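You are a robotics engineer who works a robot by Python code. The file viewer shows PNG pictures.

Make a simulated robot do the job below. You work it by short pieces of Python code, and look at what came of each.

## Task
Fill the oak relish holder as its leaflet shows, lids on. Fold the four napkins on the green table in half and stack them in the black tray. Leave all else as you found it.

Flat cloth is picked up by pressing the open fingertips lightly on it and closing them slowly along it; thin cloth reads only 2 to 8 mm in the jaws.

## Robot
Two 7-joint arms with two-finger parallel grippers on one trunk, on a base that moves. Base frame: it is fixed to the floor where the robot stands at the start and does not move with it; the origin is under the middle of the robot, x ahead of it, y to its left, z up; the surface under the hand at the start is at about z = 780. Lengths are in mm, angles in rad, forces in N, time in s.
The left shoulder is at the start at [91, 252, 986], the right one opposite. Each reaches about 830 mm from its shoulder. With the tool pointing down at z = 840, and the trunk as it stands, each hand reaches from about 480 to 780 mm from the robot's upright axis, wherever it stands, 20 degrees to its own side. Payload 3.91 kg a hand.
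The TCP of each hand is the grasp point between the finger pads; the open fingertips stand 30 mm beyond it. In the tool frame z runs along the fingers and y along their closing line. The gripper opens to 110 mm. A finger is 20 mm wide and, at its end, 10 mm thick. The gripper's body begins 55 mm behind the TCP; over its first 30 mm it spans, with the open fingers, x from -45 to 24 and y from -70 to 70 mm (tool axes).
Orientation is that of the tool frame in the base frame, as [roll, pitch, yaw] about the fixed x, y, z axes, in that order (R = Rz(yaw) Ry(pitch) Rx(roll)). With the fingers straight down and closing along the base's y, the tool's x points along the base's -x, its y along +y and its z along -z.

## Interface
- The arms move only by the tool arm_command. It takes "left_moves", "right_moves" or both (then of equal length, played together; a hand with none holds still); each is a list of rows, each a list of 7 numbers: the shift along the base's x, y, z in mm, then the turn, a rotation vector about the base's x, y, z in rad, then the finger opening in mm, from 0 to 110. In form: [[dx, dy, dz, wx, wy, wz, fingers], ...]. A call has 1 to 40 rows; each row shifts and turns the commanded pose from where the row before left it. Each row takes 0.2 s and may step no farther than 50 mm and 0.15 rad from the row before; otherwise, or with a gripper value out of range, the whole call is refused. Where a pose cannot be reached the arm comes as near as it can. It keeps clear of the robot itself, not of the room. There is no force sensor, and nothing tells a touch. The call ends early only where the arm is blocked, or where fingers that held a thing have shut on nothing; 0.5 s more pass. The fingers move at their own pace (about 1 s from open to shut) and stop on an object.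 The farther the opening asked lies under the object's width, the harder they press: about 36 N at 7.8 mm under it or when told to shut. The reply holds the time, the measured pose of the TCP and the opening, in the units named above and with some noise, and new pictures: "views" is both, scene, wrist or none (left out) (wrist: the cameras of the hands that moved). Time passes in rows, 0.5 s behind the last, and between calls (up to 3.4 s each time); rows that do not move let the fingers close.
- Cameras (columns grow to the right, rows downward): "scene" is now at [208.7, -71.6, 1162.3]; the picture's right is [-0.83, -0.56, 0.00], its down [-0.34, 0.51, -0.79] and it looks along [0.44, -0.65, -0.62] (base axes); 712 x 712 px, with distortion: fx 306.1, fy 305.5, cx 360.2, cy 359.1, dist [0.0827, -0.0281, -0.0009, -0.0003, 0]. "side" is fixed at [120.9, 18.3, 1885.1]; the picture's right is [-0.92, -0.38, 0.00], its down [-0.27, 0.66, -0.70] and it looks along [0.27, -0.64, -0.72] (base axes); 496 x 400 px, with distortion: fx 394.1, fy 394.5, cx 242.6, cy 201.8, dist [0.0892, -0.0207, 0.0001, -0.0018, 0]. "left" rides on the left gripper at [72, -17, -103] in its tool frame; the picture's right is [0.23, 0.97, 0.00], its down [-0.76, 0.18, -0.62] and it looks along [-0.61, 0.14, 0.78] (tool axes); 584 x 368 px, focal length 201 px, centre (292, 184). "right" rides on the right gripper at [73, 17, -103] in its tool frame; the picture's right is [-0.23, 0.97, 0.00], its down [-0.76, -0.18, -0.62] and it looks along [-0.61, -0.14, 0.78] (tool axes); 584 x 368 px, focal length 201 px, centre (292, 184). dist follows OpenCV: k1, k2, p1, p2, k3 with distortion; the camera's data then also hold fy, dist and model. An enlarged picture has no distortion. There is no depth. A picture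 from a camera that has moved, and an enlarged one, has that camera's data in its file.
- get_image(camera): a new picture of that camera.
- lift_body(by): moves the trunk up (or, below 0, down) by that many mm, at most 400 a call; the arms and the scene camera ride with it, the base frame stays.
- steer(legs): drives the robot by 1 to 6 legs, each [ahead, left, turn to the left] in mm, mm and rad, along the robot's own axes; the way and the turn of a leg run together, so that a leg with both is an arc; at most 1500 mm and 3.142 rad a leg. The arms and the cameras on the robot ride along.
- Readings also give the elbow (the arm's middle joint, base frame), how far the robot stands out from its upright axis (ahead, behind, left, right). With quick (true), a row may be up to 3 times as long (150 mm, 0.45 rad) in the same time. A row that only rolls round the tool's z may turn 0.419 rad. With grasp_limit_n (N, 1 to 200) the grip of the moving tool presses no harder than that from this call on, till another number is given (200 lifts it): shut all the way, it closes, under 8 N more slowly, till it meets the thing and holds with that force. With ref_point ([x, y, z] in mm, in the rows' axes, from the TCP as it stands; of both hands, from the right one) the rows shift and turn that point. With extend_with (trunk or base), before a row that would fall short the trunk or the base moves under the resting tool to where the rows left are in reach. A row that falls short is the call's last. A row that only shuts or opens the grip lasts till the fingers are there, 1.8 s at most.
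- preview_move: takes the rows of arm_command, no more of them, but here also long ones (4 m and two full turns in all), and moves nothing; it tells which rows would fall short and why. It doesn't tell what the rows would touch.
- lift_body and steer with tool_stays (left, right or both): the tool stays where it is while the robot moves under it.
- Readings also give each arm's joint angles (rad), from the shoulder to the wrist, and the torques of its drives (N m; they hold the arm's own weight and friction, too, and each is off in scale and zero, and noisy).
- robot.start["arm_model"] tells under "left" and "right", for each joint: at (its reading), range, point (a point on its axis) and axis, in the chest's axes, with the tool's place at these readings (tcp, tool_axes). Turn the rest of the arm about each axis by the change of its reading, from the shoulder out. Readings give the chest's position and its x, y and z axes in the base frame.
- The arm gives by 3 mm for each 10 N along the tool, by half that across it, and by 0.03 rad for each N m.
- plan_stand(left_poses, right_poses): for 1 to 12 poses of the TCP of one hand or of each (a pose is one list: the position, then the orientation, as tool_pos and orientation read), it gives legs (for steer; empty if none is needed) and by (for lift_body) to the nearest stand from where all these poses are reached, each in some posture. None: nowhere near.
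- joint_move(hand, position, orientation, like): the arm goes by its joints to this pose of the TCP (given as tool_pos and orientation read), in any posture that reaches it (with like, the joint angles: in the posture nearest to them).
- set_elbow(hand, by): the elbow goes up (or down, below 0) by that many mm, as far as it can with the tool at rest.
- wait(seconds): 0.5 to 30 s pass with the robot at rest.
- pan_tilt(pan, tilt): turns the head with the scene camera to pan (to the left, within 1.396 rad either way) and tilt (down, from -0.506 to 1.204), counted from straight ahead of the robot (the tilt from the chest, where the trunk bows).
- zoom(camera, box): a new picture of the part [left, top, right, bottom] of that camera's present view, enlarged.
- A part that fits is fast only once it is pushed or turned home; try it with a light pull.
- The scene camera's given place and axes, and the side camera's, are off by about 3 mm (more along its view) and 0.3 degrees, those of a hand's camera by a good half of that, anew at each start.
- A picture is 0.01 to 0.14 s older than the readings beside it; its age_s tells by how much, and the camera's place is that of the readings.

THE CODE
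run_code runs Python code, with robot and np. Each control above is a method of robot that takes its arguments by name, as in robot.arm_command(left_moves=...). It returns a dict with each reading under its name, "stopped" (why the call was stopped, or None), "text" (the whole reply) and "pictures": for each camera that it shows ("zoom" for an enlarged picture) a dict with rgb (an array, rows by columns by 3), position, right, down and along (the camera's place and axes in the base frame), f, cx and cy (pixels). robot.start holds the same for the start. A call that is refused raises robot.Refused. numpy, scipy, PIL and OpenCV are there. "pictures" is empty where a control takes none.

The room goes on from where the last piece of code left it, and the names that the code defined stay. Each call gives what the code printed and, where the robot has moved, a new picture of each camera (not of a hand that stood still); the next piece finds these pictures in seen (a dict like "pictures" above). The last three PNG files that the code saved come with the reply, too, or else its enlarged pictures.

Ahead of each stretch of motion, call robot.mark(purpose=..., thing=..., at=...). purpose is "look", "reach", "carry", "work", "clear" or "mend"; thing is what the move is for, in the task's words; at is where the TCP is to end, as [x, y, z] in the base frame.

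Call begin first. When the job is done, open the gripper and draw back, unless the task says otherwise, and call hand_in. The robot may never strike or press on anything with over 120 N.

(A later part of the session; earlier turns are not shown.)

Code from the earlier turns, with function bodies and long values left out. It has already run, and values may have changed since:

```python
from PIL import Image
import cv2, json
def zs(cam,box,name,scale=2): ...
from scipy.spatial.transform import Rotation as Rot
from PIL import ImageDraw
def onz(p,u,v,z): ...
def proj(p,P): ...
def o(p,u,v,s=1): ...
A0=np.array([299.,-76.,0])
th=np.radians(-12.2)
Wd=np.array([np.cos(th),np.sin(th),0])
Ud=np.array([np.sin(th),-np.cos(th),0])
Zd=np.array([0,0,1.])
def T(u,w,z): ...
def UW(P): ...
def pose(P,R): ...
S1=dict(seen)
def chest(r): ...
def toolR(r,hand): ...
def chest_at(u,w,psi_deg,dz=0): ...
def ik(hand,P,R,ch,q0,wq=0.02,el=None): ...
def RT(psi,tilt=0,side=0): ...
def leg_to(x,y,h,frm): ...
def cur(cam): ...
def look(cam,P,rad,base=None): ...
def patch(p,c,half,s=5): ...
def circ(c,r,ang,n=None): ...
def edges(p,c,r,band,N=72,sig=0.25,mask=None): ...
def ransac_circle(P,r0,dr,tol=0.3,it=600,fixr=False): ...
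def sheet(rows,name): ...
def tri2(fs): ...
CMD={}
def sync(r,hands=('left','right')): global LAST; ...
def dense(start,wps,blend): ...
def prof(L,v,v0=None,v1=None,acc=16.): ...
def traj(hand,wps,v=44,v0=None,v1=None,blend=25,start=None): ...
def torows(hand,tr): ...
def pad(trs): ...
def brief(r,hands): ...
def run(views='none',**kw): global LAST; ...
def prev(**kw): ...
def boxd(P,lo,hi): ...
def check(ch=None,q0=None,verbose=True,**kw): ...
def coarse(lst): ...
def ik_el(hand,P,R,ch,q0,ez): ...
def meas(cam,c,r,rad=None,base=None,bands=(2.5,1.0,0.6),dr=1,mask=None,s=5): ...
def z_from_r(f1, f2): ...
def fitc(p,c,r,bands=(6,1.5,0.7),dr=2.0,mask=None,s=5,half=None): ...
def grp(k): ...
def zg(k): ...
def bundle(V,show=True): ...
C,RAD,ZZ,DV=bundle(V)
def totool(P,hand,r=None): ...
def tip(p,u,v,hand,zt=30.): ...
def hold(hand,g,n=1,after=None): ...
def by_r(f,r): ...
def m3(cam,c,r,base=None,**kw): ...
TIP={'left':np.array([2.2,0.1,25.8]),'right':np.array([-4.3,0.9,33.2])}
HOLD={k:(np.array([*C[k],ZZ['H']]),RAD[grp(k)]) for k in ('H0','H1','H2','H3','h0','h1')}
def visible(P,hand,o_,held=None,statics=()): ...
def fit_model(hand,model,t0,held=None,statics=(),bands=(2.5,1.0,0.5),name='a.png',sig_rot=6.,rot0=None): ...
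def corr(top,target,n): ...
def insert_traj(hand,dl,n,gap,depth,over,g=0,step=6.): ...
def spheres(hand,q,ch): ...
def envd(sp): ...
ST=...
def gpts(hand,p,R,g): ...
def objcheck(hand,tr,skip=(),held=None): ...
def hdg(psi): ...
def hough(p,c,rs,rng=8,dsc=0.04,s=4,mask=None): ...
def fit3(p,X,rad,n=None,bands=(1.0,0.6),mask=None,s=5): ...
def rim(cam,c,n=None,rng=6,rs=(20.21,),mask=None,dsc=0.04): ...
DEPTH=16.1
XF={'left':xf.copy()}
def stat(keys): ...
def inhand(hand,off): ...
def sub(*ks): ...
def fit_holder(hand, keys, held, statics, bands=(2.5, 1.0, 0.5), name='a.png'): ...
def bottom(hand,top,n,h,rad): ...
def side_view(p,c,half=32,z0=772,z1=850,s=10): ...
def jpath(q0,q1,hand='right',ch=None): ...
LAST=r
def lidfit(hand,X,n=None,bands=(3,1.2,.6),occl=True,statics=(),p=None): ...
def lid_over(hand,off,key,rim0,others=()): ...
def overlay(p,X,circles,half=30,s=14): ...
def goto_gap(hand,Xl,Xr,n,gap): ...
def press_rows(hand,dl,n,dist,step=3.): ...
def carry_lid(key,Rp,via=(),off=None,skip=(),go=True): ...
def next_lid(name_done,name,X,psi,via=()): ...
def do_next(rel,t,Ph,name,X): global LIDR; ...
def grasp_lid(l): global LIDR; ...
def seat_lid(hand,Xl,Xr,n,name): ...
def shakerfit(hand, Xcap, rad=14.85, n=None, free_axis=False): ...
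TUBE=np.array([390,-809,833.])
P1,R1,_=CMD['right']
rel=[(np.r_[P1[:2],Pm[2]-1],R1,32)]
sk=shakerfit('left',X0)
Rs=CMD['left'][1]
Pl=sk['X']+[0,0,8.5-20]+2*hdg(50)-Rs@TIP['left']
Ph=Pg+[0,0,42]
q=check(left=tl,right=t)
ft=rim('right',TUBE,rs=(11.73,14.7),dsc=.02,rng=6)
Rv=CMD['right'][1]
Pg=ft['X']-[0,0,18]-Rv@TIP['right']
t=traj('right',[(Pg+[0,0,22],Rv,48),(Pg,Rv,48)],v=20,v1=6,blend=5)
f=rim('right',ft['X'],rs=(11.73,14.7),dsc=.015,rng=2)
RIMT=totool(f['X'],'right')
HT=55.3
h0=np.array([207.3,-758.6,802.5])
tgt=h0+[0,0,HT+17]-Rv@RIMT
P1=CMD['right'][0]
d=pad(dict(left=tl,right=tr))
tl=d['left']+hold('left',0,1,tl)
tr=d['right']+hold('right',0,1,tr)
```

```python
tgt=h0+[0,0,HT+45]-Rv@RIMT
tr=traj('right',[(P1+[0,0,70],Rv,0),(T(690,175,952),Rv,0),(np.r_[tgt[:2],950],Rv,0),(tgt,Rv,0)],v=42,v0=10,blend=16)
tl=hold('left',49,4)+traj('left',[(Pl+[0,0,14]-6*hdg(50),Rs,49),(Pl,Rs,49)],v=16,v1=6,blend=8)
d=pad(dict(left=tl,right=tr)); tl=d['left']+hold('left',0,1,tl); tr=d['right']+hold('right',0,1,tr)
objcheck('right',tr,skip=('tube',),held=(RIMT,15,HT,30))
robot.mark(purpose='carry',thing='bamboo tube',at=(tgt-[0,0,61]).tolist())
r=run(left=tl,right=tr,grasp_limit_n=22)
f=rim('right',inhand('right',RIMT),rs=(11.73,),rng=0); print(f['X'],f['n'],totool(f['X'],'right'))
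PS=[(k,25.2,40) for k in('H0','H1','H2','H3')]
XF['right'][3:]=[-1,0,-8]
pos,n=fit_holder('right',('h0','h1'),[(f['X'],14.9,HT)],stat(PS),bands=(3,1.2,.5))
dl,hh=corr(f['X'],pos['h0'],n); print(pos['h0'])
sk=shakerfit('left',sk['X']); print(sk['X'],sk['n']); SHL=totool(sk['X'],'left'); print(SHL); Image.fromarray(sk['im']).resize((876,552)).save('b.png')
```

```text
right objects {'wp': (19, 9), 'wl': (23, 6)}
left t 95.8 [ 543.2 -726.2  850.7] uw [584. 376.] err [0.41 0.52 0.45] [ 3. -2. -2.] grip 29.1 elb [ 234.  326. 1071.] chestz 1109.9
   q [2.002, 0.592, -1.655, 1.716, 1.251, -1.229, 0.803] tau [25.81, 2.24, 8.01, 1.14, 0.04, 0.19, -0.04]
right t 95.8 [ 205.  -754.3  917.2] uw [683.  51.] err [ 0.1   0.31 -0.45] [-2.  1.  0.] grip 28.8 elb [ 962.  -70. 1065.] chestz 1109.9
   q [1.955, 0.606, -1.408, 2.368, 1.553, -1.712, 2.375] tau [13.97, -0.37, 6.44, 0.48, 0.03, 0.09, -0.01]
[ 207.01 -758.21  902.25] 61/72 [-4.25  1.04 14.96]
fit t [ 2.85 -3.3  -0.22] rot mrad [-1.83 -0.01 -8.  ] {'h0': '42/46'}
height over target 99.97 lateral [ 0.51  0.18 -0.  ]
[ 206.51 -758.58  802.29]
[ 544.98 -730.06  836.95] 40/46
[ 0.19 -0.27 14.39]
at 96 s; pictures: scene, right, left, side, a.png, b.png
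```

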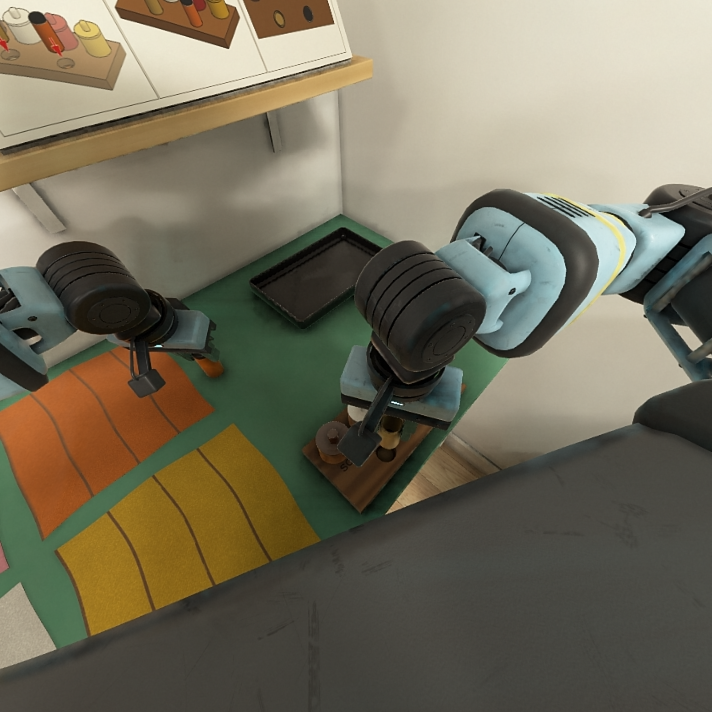

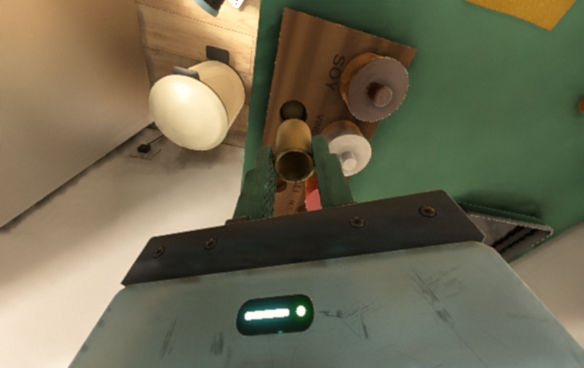

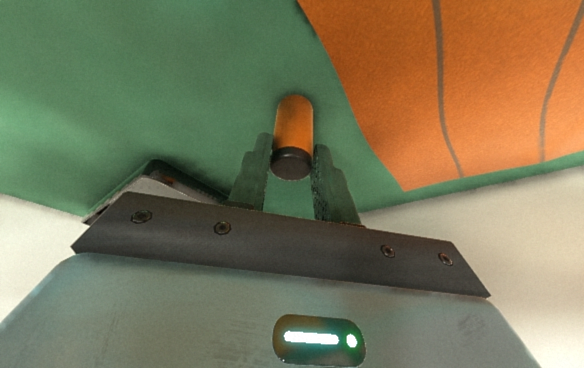

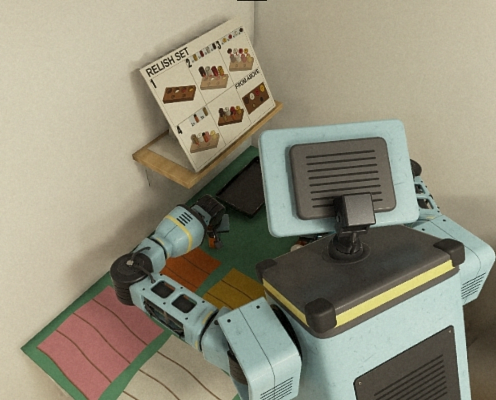

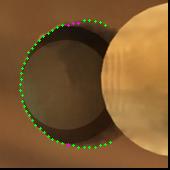

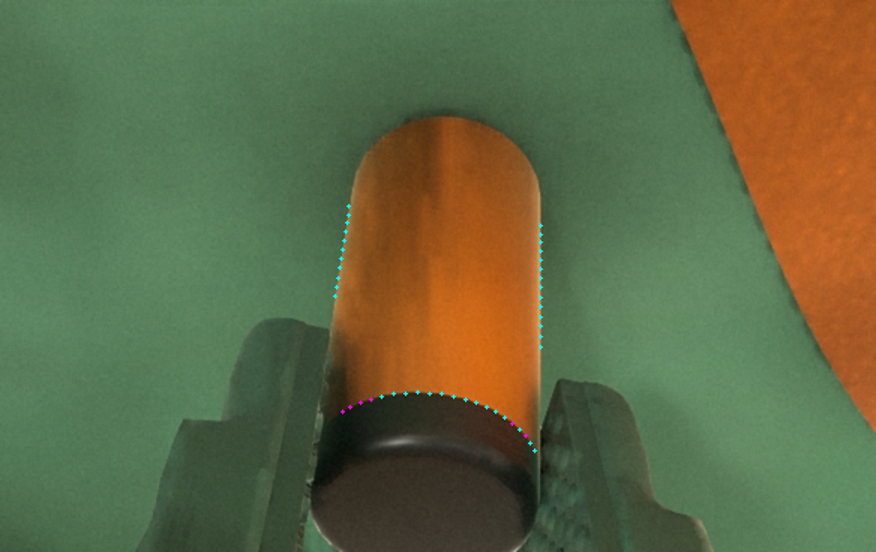

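```python
FL=cur('right'); zf=zs('right',[90,0,300,132],'b.png',2)
P0,R,_=CMD['right']; gap=hh-HT
t=[(P0+dl*.5-n*12,R,0),(P0+dl-n*28,R,0),(P0+dl-n*(gap-5),R,0)]+[(P0+dl-n*(gap-5+(5+DEPTH+2)*i/4),R,0) for i in range(1,5)]
robot.mark(purpose='carry',thing='bamboo tube',at=t[-1][0].tolist())
r=run(right=t)
f=rim('right',inhand('right',RIMT),rs=(11.73,),rng=0); print(f['X'],f['n'],totool(f['X'],'right')); corr(f['X'],pos['h0'],n)
ST['tube']=[C['h0'],15,842]
```

```text
right t 97.5 [ 204.  -754.4  854.8] uw [683.  51.] err [-0.4   0.51 -0.09] [-4.  1.  0.] grip 28.8 elb [ 962.  -80. 1031.] chestz 1110.3
   q [1.843, 0.618, -1.532, 2.353, 1.353, -1.641, 2.346] tau [13.34, 0.27, 6.09, 1.79, 0.01, 0.12, -0.04]
[ 206.37 -758.01  839.88] 69/72 [-4.01  1.46 14.93]
height over target 37.6 lateral [-0.14  0.5  -0.  ]
at 98 s; pictures: scene, right, side, b.png
```

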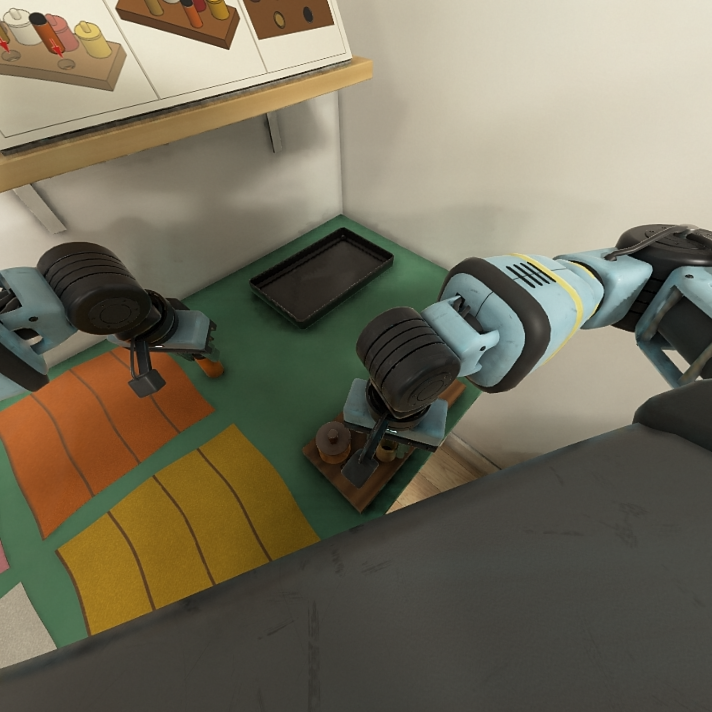

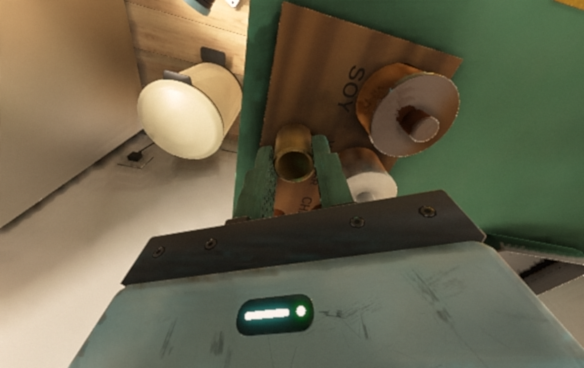

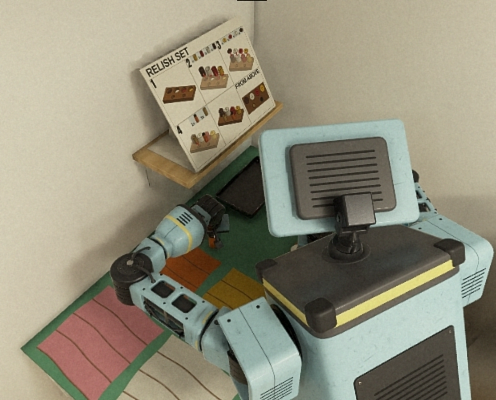

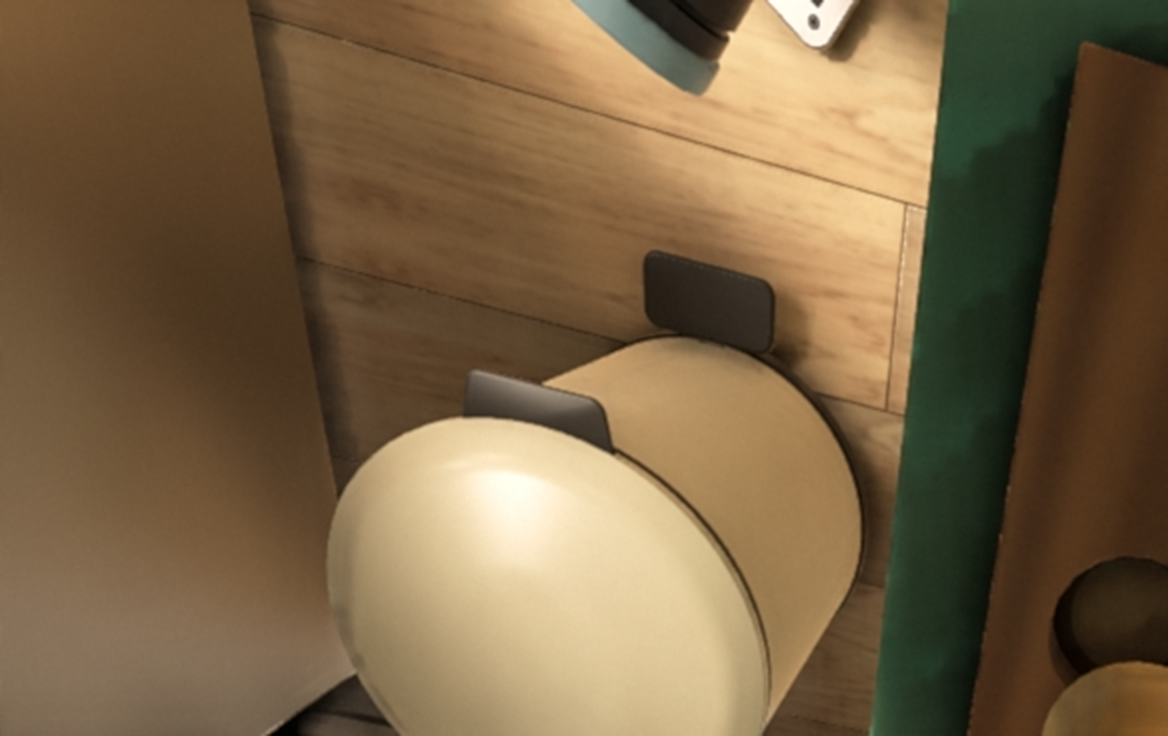

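```python
P0,R,_=CMD['right']
robot.mark(purpose='work',thing='bamboo tube',at=(P0-[0,0,1]).tolist())
r=run(right=[(P0-[0,0,2.5],R,0)])
print('cabinet',UW(onz(*o(zf,247,0,2),0)),UW(onz(*o(zf,335,490,2),0)))
print('pedal',UW(onz(*o(zf,648,250,2),25)),UW(onz(*o(zf,772,282,2),25)),'bin',UW(onz(*o(zf,690,337,2),0)),UW(onz(*o(zf,862,520,2),0)))
def robo(P):
    x,y,h=LAST['robot x, y, heading']; d=np.array(P)[:2]-[x,y]; return np.array([np.cos(h)*d[0]+np.sin(h)*d[1],-np.sin(h)*d[0]+np.cos(h)*d[1]])
for z in (50,150,250): print(z,'base corner',robo(onz(*o(zf,700,95,2),z)),robo(onz(*o(zf,575,0,2),z)),'white',robo(onz(*o(zf,820,48,2),z)))
sc=cur('scene')
def orthoT(p,u0,u1,w0,w1,z,s=1.0,grid=50):
    jj,ii=np.meshgrid(np.arange(int((u1-u0)*s)),np.arange(int((w1-w0)*s)))
    P=A0+(u0+jj/s)[...,None]*Ud+(w1-ii/s)[...,None]*Wd+np.array([0,0,z])
    uv=proj(p,P.reshape(-1,3)).reshape(*ii.shape,2).astype(np.float32); im=cv2.remap(p['rgb'],uv[...,0],uv[...,1],cv2.INTER_CUBIC)
    if grid:
        I=Image.fromarray(im); d=ImageDraw.Draw(I,'RGBA')
        for u in np.arange(np.ceil(u0/grid)*grid,u1,grid): d.line([((u-u0)*s,0),((u-u0)*s,I.height)],fill=(255,255,255,50)); d.text(((u-u0)*s+2,2),str(int(u)),fill=(0,255,255,255))
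        for w in np.arange(np.ceil(w0/grid)*grid,w1,grid): d.line([(0,(w1-w)*s),(I.width,(w1-w)*s)],fill=(255,255,255,50)); d.text((2,(w1-w)*s),str(int(w)),fill=(0,255,255,255))
        im=np.array(I)
    return im
Image.fromarray(orthoT(S1['scene'],-20,620,-20,620,778,1.6)).save('a.png')
zt=robot.zoom(camera='scene',box=[240,200,405,365])['pictures']['zoom']
sheet([[orthoT(zt,720,1140,300,600,778,2.2)],[orthoT(zt,720,1140,300,600,803,2.2)]],'b.png')
```

```text
right t 97.9 [ 203.9 -754.3  854.7] uw [683.  50.] err [-0.5   0.61  2.31] [-4. -1.  0.] grip 28.8 elb [ 962.  -80. 1031.] chestz 1110.5
   q [1.841, 0.618, -1.532, 2.353, 1.351, -1.641, 2.346] tau [11.23, 0.0, 4.26, 0.61, -0.26, 0.21, -0.06]
cabinet [ 677.13 -556.93    0.  ] [ 992.58 -562.      0.  ]
pedal [ 756.57 -290.     25.  ] [ 756.19 -200.71   25.  ] bin [ 810.97 -268.08    0.  ] [ 916.69 -125.77    0.  ]
50 base corner [  64.45 -231.95] [ -18.37 -242.42] white [ 111.94 -158.59]
150 base corner [  87.59 -213.98] [  13.31 -223.38] white [ 130.18 -148.19]
250 base corner [ 110.73 -196.02] [  44.99 -204.33] white [ 148.43 -137.78]
at 98 s; pictures: scene, side, a.png, b.png
```

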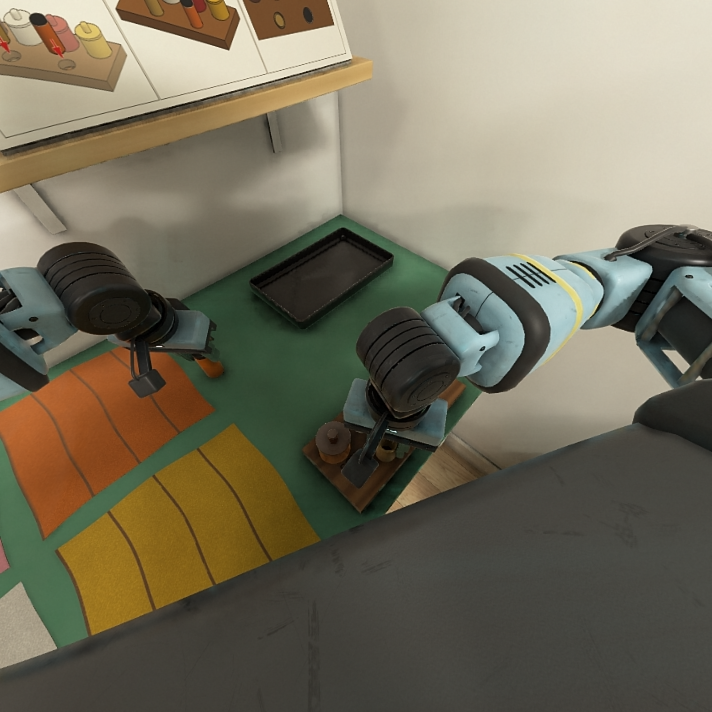

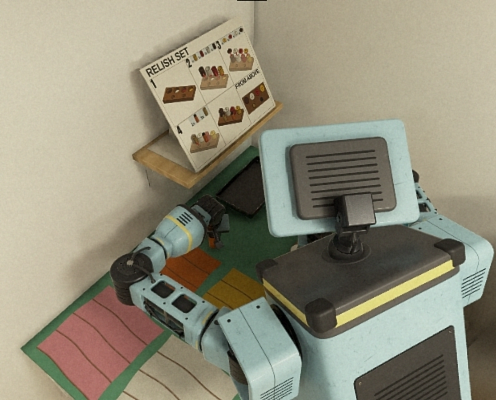

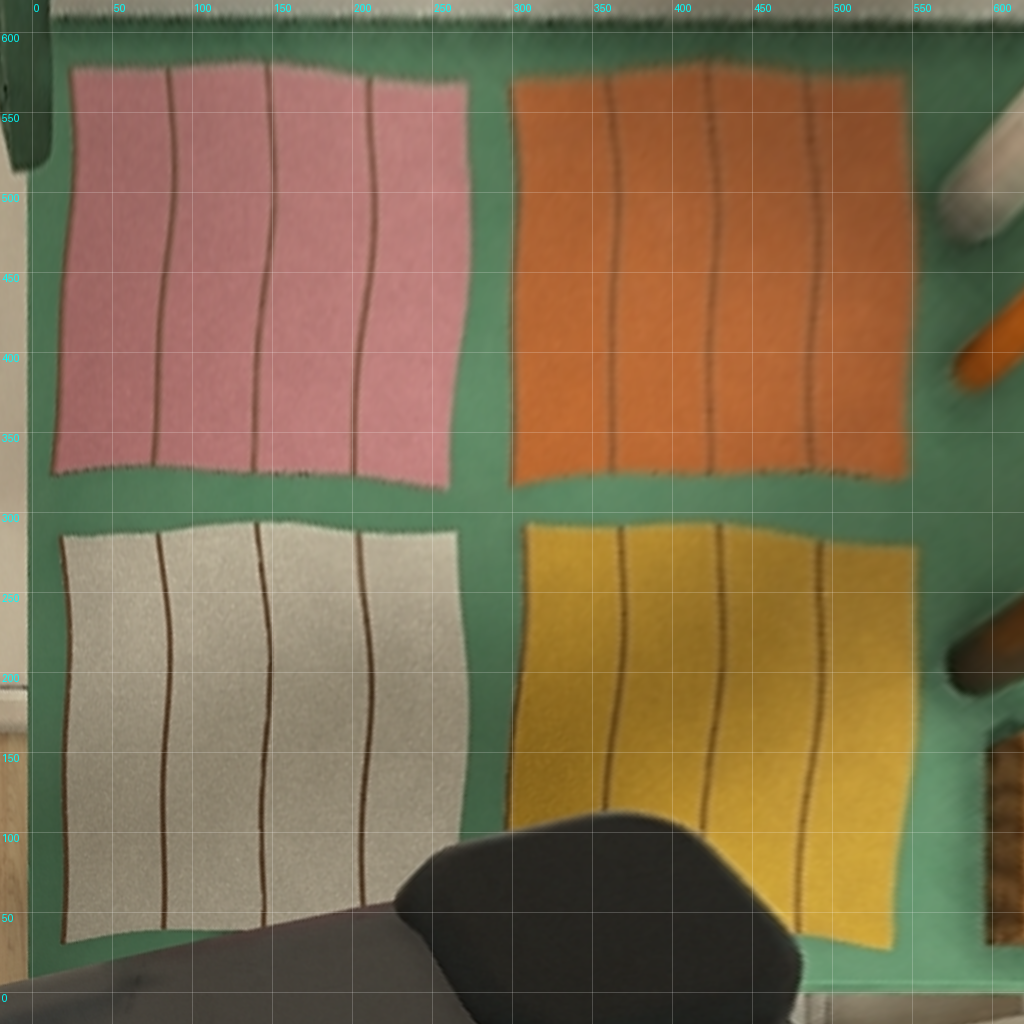

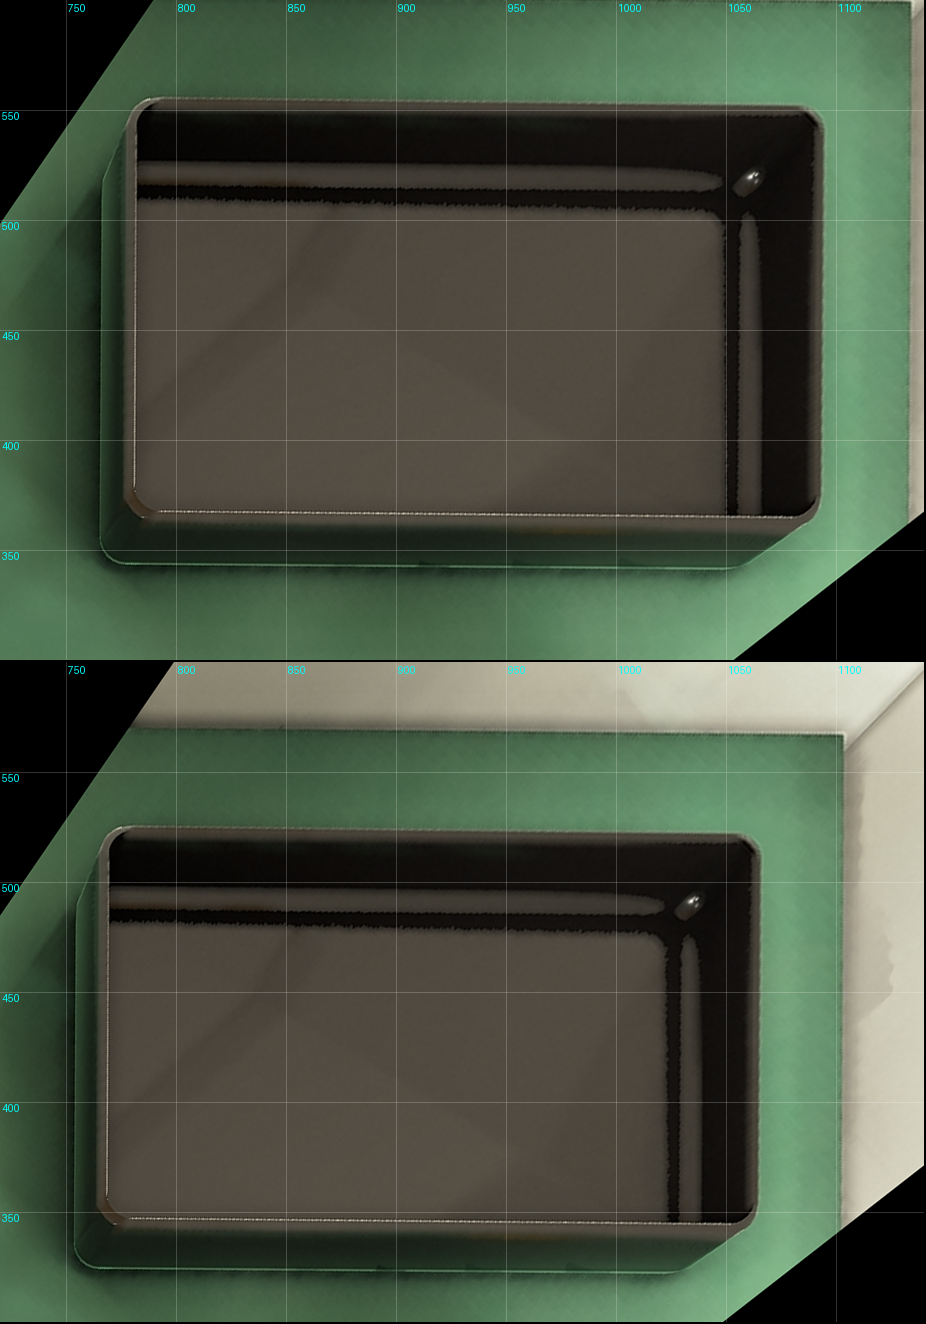

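```python
P1,R1,_=CMD['right']; rel=[(P1+[0,0,2],R1,44)]
tr=traj('right',[(P1+[0,0,70],R1,44),(T(820,10,950),RT(78),44),(T(960,70,950),RT(90),44)],start=rel[0],v0=12,blend=25)
P0,Rs,_=CMD['left']; HS=59.6
h1=HOLD['h1'][0]+[-2.3,6.5,-2]
tgt=h1+[0,0,HS+36]-Rs@SHL
tl=hold('left',0,1)+traj('left',[(P0+[0,0,18],Rs,0),(T(610,290,905),Rs,0),(T(665,185,952),Rs,0),(np.r_[tgt[:2],950],Rs,0),(tgt,Rs,0)],v=42,v0=10,blend=18)
print(len(tl),len(tr),tgt)
check(left=tl,right=tr); objcheck('right',rel+tr); objcheck('left',tl,skip=('shaker',),held=(SHL,15,HS,30)); prev(left=tl,right=tr)
```

```text
15 11 [ 177.81 -841.77  909.95]
clear {('left', 'shelf'): (25, 'fore', 2), ('left', 'leaf'): (57, 'wrist', 2), ('right', 'rwall'): (56, 'upper', 7), 'arms': (63, 'body', 'cam', 11)} ikerr {'left': np.float64(0.0), 'right': np.float64(0.0)}
   left [ 2.08 -0.29 -1.59  1.58  1.25 -1.53  1.51] elbow [ 494.  206. 1097.]
   right [ 1.99  1.11 -1.32  1.89  1.58 -1.73  1.85] elbow [1014. -230. 1090.]
right objects {'bp': (15, 0), 'wp': (6, 0), 'tube': (5, 0), 'wl': (22, 0), 'holder': (17, 0)}
left objects {'wl': (20, 10), 'rl': (21, 11)}
preview 15 rows: left hand would fall short: row 13 (row 13: the arm would meet the robot's body; short by 18.0 mm and 0.0 rad; no clear posture reaches the last pose from here; it does with the base -71.0 mm ahead and -71.0 to the left and the trunk moved by -150.0; with extend_with the robot looks for a place from which the rows are in reach)
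at 98 s; pictures: scene, side
```

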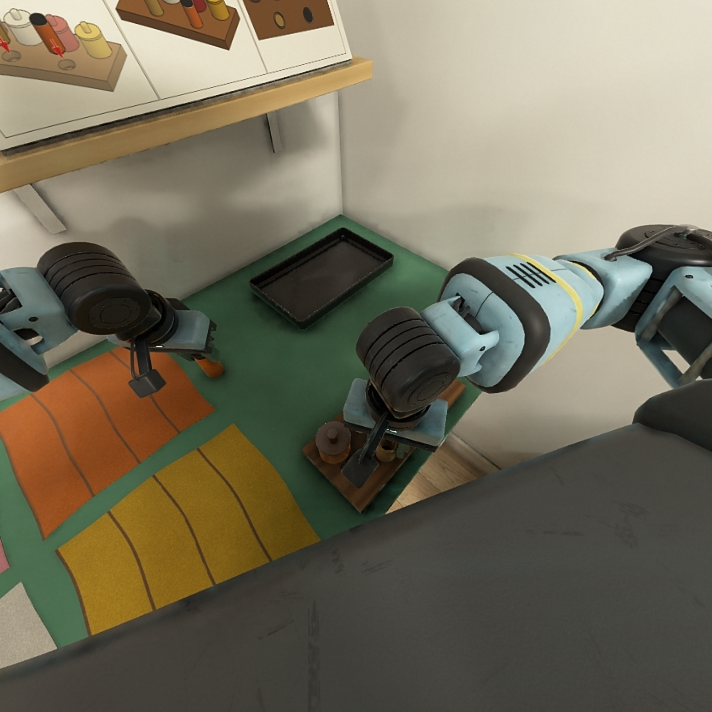

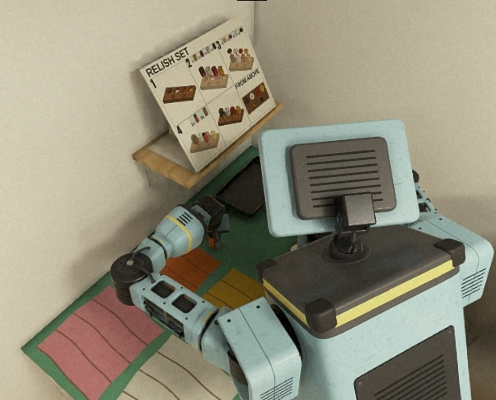

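```python
for psi in (80,100,120):
    Rp=RT(psi,18); tgt=h1+[0,0,HS+36]-Rp@SHL
    tl=hold('left',0,1)+traj('left',[(P0+[0,0,18],Rs,0),(T(610,290,905),RT(50+(psi-50)*.25,18),0),(T(665,185,952),RT(50+(psi-50)*.6,18),0),(np.r_[tgt[:2],950],Rp,0),(tgt,Rp,0)],v=42,v0=10,blend=18)
    print(psi); check(left=tl,right=tr); objcheck('left',tl+[(tgt-[0,0,53],Rp,44)],skip=('shaker','holder'),held=(SHL,15,HS,30)); prev(left=tl+[(tgt-[0,0,53],Rp,0)],right=tr)
```

```text
80
clear {('left', 'shelf'): (25, 'fore', 2), ('left', 'leaf'): (56, 'wrist', 2), ('right', 'rwall'): (56, 'upper', 7)} ikerr {'left': np.float64(0.0), 'right': np.float64(0.0)}
   left [ 2.09 -0.21 -1.6   1.64  1.31 -1.36  0.98] elbow [ 474.  227. 1100.]
   right [ 1.99  1.11 -1.32  1.89  1.58 -1.73  1.85] elbow [1014. -230. 1090.]
left objects {'rp': (9, 15), 'wl': (20, 10), 'rl': (22, 15)}
preview 16 rows: every row is in reach
100
clear {('left', 'shelf'): (25, 'fore', 2), ('left', 'leaf'): (56, 'wrist', 2), ('right', 'rwall'): (56, 'upper', 7), 'arms': (57, 'body', 'cam', 12)} ikerr {'left': np.float64(0.0), 'right': np.float64(0.0)}
   left [ 2.08 -0.17 -1.6   1.63  1.4  -1.28  0.57] elbow [ 465.  237. 1098.]
   right [ 1.99  1.11 -1.32  1.89  1.58 -1.73  1.85] elbow [1014. -230. 1090.]
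left objects {'rp': (7, 15), 'wl': (20, 10), 'rl': (18, 15)}
preview 16 rows: every row is in reach
120
clear {('left', 'shelf'): (25, 'fore', 2), ('left', 'leaf'): (56, 'wrist', 2), ('right', 'rwall'): (56, 'upper', 7), 'arms': (40, 'body', 'cam', 12)} ikerr {'left': np.float64(0.0), 'right': np.float64(0.0)}
   left [ 2.06 -0.15 -1.58  1.58  1.5  -1.26  0.13] elbow [ 461.  240. 1092.]
   right [ 1.99  1.11 -1.32  1.89  1.58 -1.73  1.85] elbow [1014. -230. 1090.]
left objects {'rp': (10, 15), 'wl': (20, 10), 'rl': (21, 15)}
preview 16 rows: every row is in reach
at 98 s; pictures: scene, side
```

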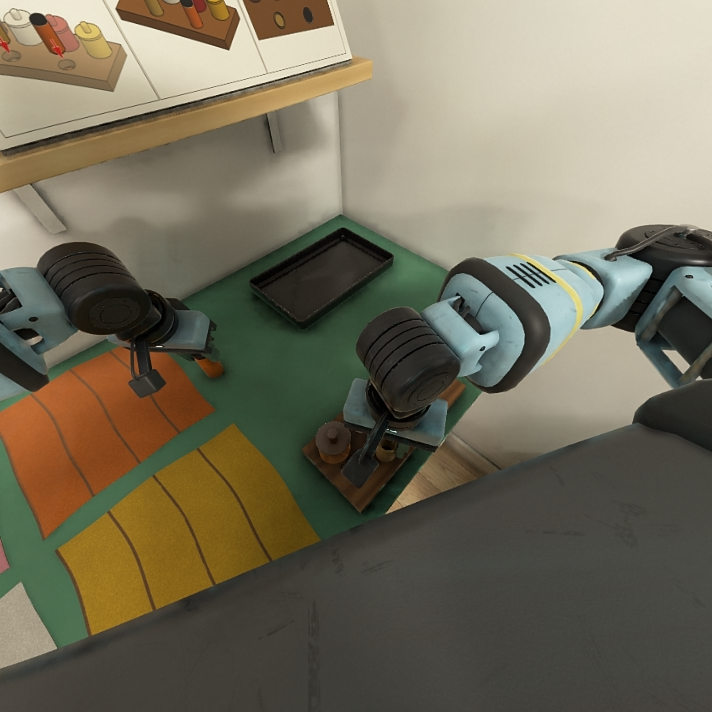

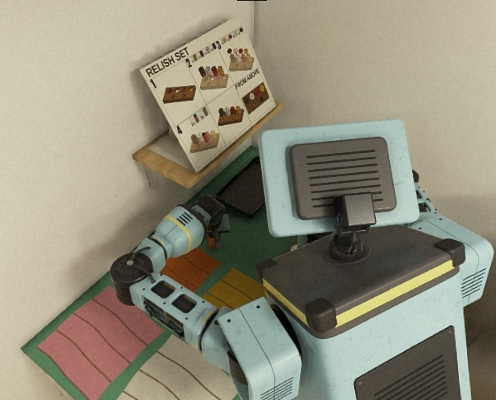

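```python
psi=88; Rp=RT(psi,18); tgt=h1+[0,0,HS+36]-Rp@SHL
tl=hold('left',0,1)+traj('left',[(P0+[0,0,18],Rs,0),(T(610,290,905),RT(50+(psi-50)*.25,18),0),(T(665,185,952),RT(50+(psi-50)*.6,18),0),(np.r_[tgt[:2],950],Rp,0),(tgt,Rp,0)],v=42,v0=10,blend=18)
robot.mark(purpose='clear',thing='bamboo tube',at=rel[0][0].tolist())
run(right=[(rel[0][0],R1,42)])
robot.mark(purpose='carry',thing='orange shaker',at=(tgt-[0,0,52]).tolist())
r=run(left=tl,right=tr)
Xs=inhand('left',SHL)
XF['left'][3:]=[3,0,-5]
pos,n=fit_holder('left',('h1',),[(Xs+[0,0,9],14.9,HS+9)],stat(PS+[('h0',14.9,38)]),bands=(4,1.5,.5))
sk=shakerfit('left',Xs,n=n); print(sk['X'],sk['n'],totool(sk['X'],'left'),SHL); Image.fromarray(sk['im']).resize((876,552)).save('b.png')
dl,hh=corr(sk['X'],pos['h1'],n); print(pos['h1'])
```

```text
right t 98.5 [ 204.  -754.5  853.7] uw [683.  51.] err [-0.4   0.41 -0.69] [-4.  1.  0.] grip 42.8 elb [ 962.  -79. 1030.] chestz 1110.3
   q [1.84, 0.618, -1.534, 2.353, 1.347, -1.641, 2.346] tau [13.32, -0.49, 6.37, 2.14, -0.02, 0.07, 0.02]
left t 101.9 [ 180.6 -841.7  910.5] uw [773.  46.] err [ 0.02 -0.18  0.55] [-4. -3.  3.] grip 29.1 elb [ 470.  233. 1103.] chestz 1109.2
   q [2.107, -0.187, -1.607, 1.646, 1.349, -1.312, 0.827] tau [20.73, 2.49, 7.83, 0.9, -0.03, 0.22, 0.0]
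right t 101.9 [  164.5 -1028.8   949.6] uw [960.  70.] err [-0.05  0.31 -0.4 ] [ 5. -1. -2.] grip 42.8 elb [1014. -230. 1087.] chestz 1109.2
   q [1.977, 1.112, -1.307, 1.89, 1.58, -1.738, 1.85] tau [14.14, 0.97, 7.94, 0.41, 0.01, 0.09, -0.05]
fit t [-0.6   7.12 -0.54] rot mrad [ 3.25  1.77 -5.  ] {'h1': '49/53'}
[ 179.3  -845.65  896.28] 45/47 [ 0.54 -0.64 14.79] [ 0.19 -0.27 14.39]
height over target 94.22 lateral [-2.12 -0.29  0.  ]
[ 181.25 -845.05  802.06]
at 102 s; pictures: scene, right, left, side, a.png, b.png
```

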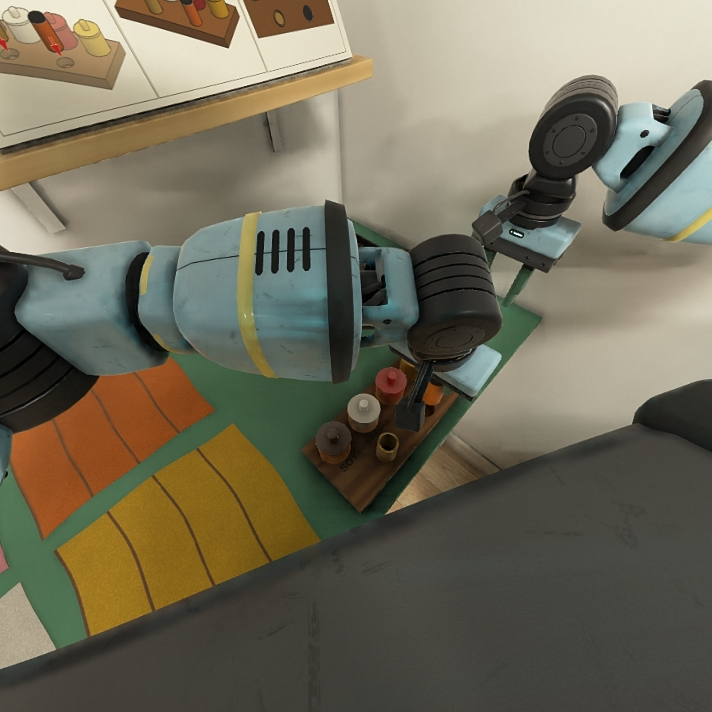

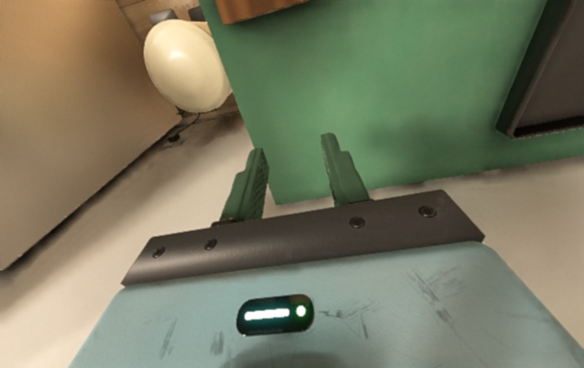

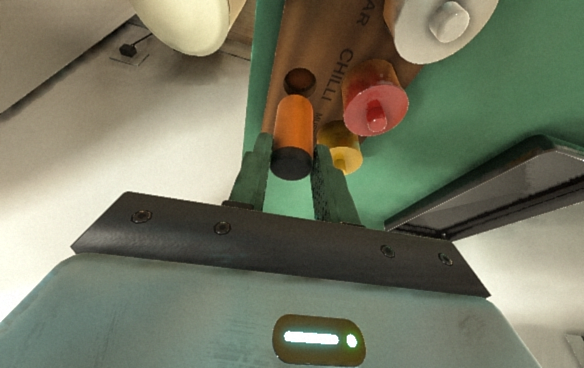

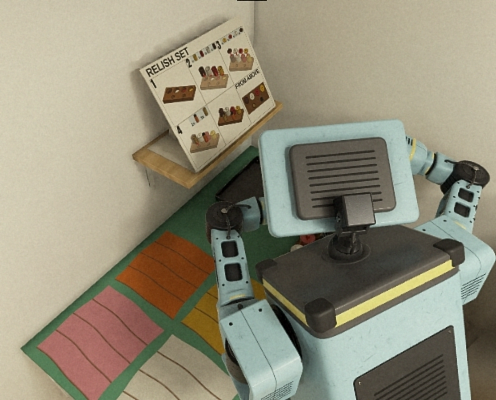

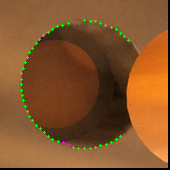

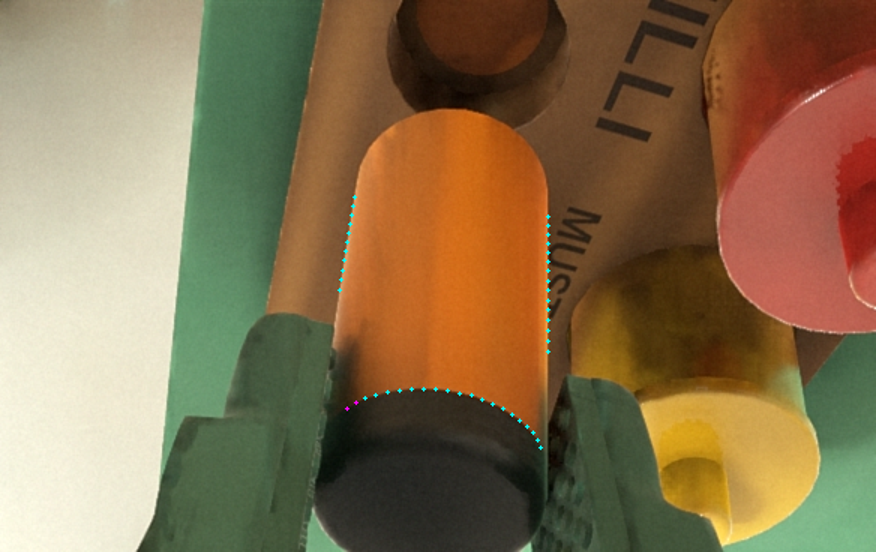

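```python
P0,R,_=CMD['left']; gap=hh-HS; SHL=totool(sk['X'],'left')
t=[(P0+dl*.6-n*10,R,0),(P0+dl-n*22,R,0),(P0+dl-n*(gap-4),R,0)]+[(P0+dl-n*(gap-4+(4+DEPTH+3)*i/4),R,0) for i in range(1,5)]
robot.mark(purpose='carry',thing='orange shaker',at=t[-1][0].tolist())
r=run(left=t)
sk=shakerfit('left',inhand('left',SHL),n=n); print(sk['X'],sk['n'],totool(sk['X'],'left')); corr(sk['X'],pos['h1'],n); print('expected',HS-DEPTH)
Image.fromarray(sk['im']).resize((876,552)).save('b.png'); ST['shaker']=[C['h1'],15,855]
```

```text
left t 103.5 [ 182.5 -840.5  860.4] uw [772.  48.] err [-0.1   0.55  4.18] [-7. -2.  1.] grip 29.1 elb [ 470.  231. 1077.] chestz 1109.4
   q [2.033, -0.187, -1.7, 1.635, 1.265, -1.239, 0.843] tau [18.66, 0.78, 5.34, 1.02, 0.22, 0.11, 0.06]
[ 181.47 -844.58  846.27] 46/46 [ 0.47 -0.34 14.74]
height over target 44.21 lateral [0.14 0.61 0.  ]
expected 43.5
at 104 s; pictures: scene, left, side, b.png
```

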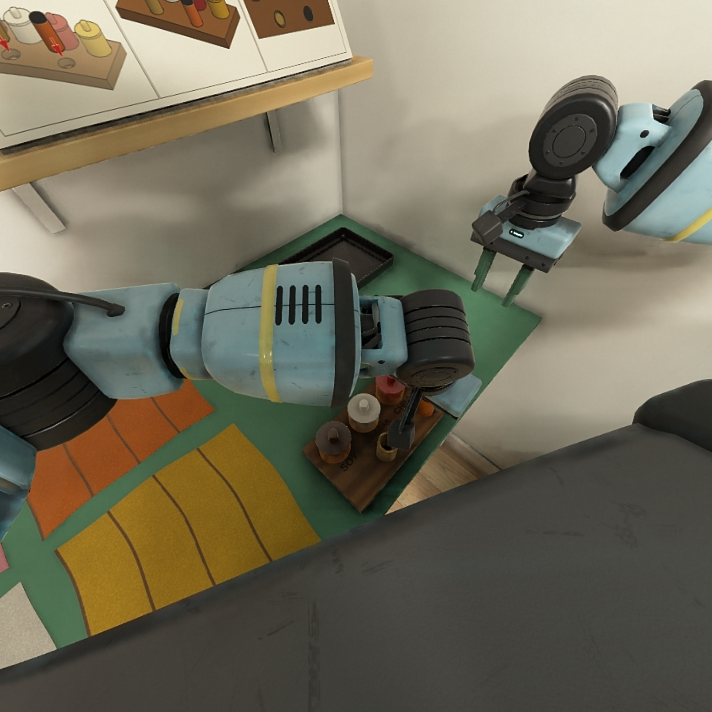

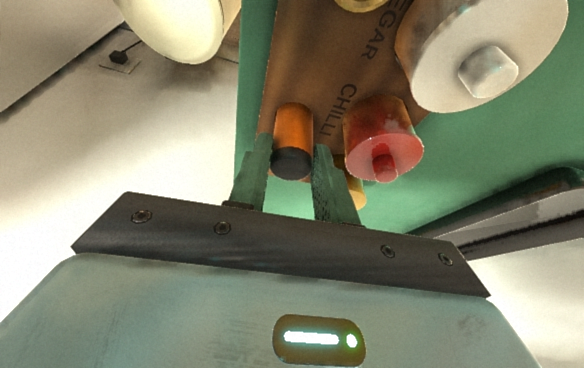

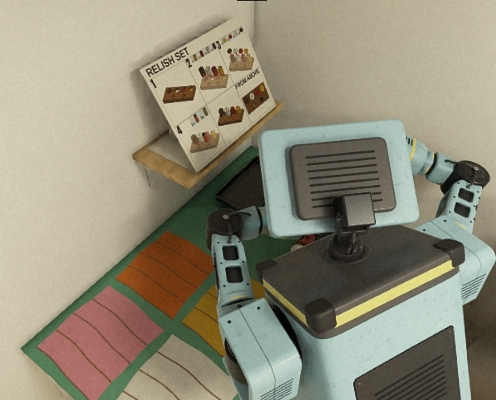

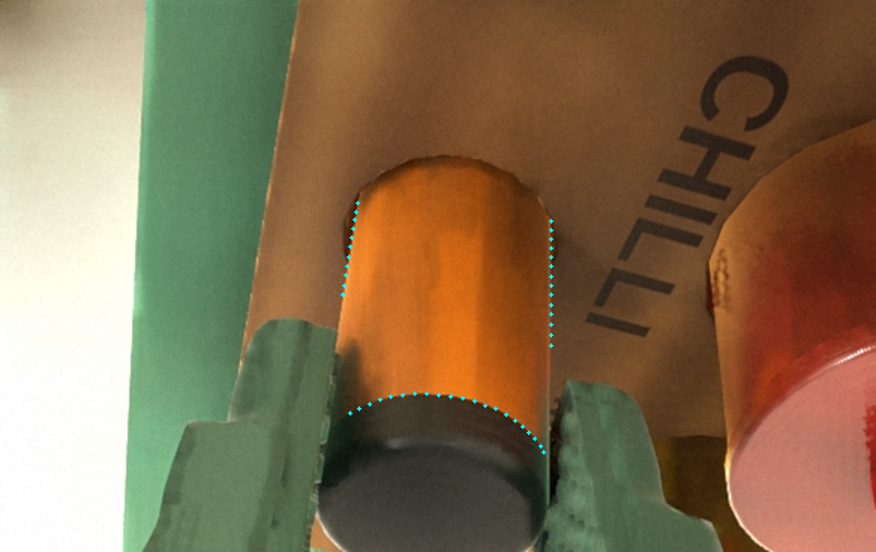

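```python
CH0=None
def chest_at(u,w,psi_deg):
    hd=th-np.radians(psi_deg); Rz=Rot.from_euler('z',hd).as_matrix()
    return Rz@np.array([53.6,0,1109.4])+T(u,w,0), Rz@np.array([[0.8677,0,0.4971],[0,1,0],[-0.4971,0,0.8677]])
print(chest_at(422.3,-191.3,28.4),chest(LAST))
def RN(phi,yaw=0): return Rot.from_rotvec(-Zd*np.radians(yaw)).as_matrix()@Rot.from_rotvec(Ud*np.radians(phi)).as_matrix()@RT(90)
def tcp(hand,Q,R): return np.array(Q,float)-R@TIP[hand]
QL=np.array([2.0,.3,-1.6,1.6,1.3,-1.4,.5]); QR_=np.array([1.9,.5,-1.4,1.6,1.4,-1.6,1.8])
def evalpose(st,lst,sep=206,q=None):
    ch=chest_at(*st); q=q or {'left':QL,'right':QR_}
    for (u,w,z,phi) in lst:
        out=[];sp={}
        for h,sg in(('left',-1),('right',1)):
            R=RN(phi); q[h],e,er,pts=ik(h,tcp(h,T(u+sg*sep/2,w,z),R),R,ch,q[h]); sp[h]=spheres(h,q[h],ch)
            out.append(f"{h[0]} {q[h].round(2)} e{e:.0f} elb{UW(pts[3]).round(0)} "+str({k:v[0] for k,v in envd(sp[h]).items() if v[0]<45 and k!='leaf'}))
        d=min(np.linalg.norm(a[0]-b[0])-a[1]-b[1] for a in sp['left'] for b in sp['right'])
        print((u,w,z,phi),'arms',round(d)); print('    ',out[0]); print('    ',out[1])
    return q
LAY=[(915,400,935,52),(915,492,930,55),(915,500,900,52),(915,440,845,40),(915,372,795,25)]
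for st in [(475,-115,28),(500,-100,22)]:
    print('STAND',st); evalpose(st,LAY)
lp=[pose(tcp('left',T(u-103,w,z),RN(p)),RN(p)) for u,w,z,p in LAY]; rp=[pose(tcp('right',T(u+103,w,z),RN(p)),RN(p)) for u,w,z,p in LAY]
def ps2(lp,rp):
    r=robot.plan_stand(left_poses=lp,right_poses=rp); x,y,h=LAST['robot x, y, heading']
    if r['legs'] is None: print('none'); return
    for a,l,t in r['legs']: x+=a*np.cos(h)-l*np.sin(h); y+=a*np.sin(h)+l*np.cos(h); h+=t
    print(r['legs'],r['by'],'->',UW([x,y,0])[:2].round(0),round(np.degrees(th-h)))
ps2(lp,rp)
```

```text
(array([  63.47, -483.22, 1109.4 ]), array([[ 0.66,  0.65,  0.38],
       [-0.56,  0.76, -0.32],
       [-0.5 ,  0.  ,  0.87]])) (array([  64.6, -485.9, 1109.4]), array([[ 0.66,  0.65,  0.38],
       [-0.56,  0.76, -0.32],
       [-0.5 , -0.  ,  0.87]]))
STAND (475, -115, 28)
(915, 400, 935, 52) arms 46
     l [ 2.2  -0.2  -1.81  1.25  0.91 -1.7   0.38] e0 elb[ 520.  303. 1128.] {'shelf': 11}
     r [ 1.74  0.86 -1.14  1.62  1.14 -0.84  1.83] e0 elb[1045.  -81. 1029.] {'rwall': 26}
(915, 492, 930, 55) arms 46
     l [ 2.16 -0.17 -1.85  1.04  0.83 -1.52  0.23] e0 elb[ 511.  312. 1113.] {'shelf': 2}
     r [ 1.79  0.59 -1.16  1.23  1.17 -0.75  1.68] e0 elb[1007.    2. 1025.] {'shelf': 38}
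(915, 500, 900, 52) arms 46
     l [ 2.1  -0.17 -1.83  0.97  0.81 -1.47  0.19] e0 elb[ 512.  312. 1093.] {'shelf': 5}
     r [ 1.78  0.54 -1.17  1.13  1.19 -0.75  1.62] e0 elb[ 996.   16. 1019.] {}
(915, 440, 845, 40) arms 46
     l [ 2.01 -0.17 -1.76  1.04  0.9  -1.51  0.22] e0 elb[ 511.  311. 1068.] {'shelf': 17}
     r [ 1.75  0.64 -1.23  1.27  1.2  -0.91  1.68] e0 elb[1013.  -13. 1013.] {}
(915, 372, 795, 25) arms 46
     l [ 1.91 -0.17 -1.67  1.07  1.02 -1.51  0.22] e0 elb[ 510.  306. 1039.] {'shelf': 40}
     r [ 1.74  0.7  -1.3   1.34  1.24 -1.11  1.7 ] e0 elb[1022.  -31. 1012.] {}
STAND (500, -100, 22)
(915, 400, 935, 52) arms 46
     l [ 2.17 -0.27 -1.76  1.28  0.86 -1.73  0.36] e0 elb[ 519.  306. 1118.] {'shelf': 8}
     r [ 1.7   1.08 -1.15  1.85  1.06 -0.83  2.02] e0 elb[1085.  -75. 1042.] {'rwall': -14}
(915, 492, 930, 55) arms 46
     l [ 2.1  -0.23 -1.75  1.06  0.72 -1.56  0.18] e0 elb[ 509.  315. 1098.] {'shelf': 1}
     r [ 1.75  0.83 -1.18  1.51  1.05 -0.76  1.92] e0 elb[1058.    4. 1028.] {'shelf': 38, 'rwall': 13}
(915, 500, 900, 52) arms 46
     l [ 2.02 -0.23 -1.7   1.    0.67 -1.52  0.13] e0 elb[ 509.  314. 1074.] {'shelf': 11}
     r [ 1.74  0.78 -1.2   1.43  1.07 -0.77  1.88] e0 elb[1050.   17. 1021.] {'rwall': 21}
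(915, 440, 845, 40) arms 46
     l [ 1.92 -0.23 -1.63  1.07  0.74 -1.58  0.16] e0 elb[ 507.  310. 1044.] {'shelf': 33}
     r [ 1.71  0.87 -1.25  1.54  1.12 -0.91  1.89] e0 elb[1062.   -9. 1019.] {'rwall': 9}
(915, 372, 795, 25) arms 46
     l [ 1.82 -0.24 -1.56  1.11  0.87 -1.59  0.17] e0 elb[ 507.  302. 1015.] {}
     r [ 1.7   0.92 -1.31  1.6   1.21 -1.1   1.88] e0 elb[1068.  -26. 1020.] {'rwall': 3}
none
at 104 s; pictures: scene, side
```

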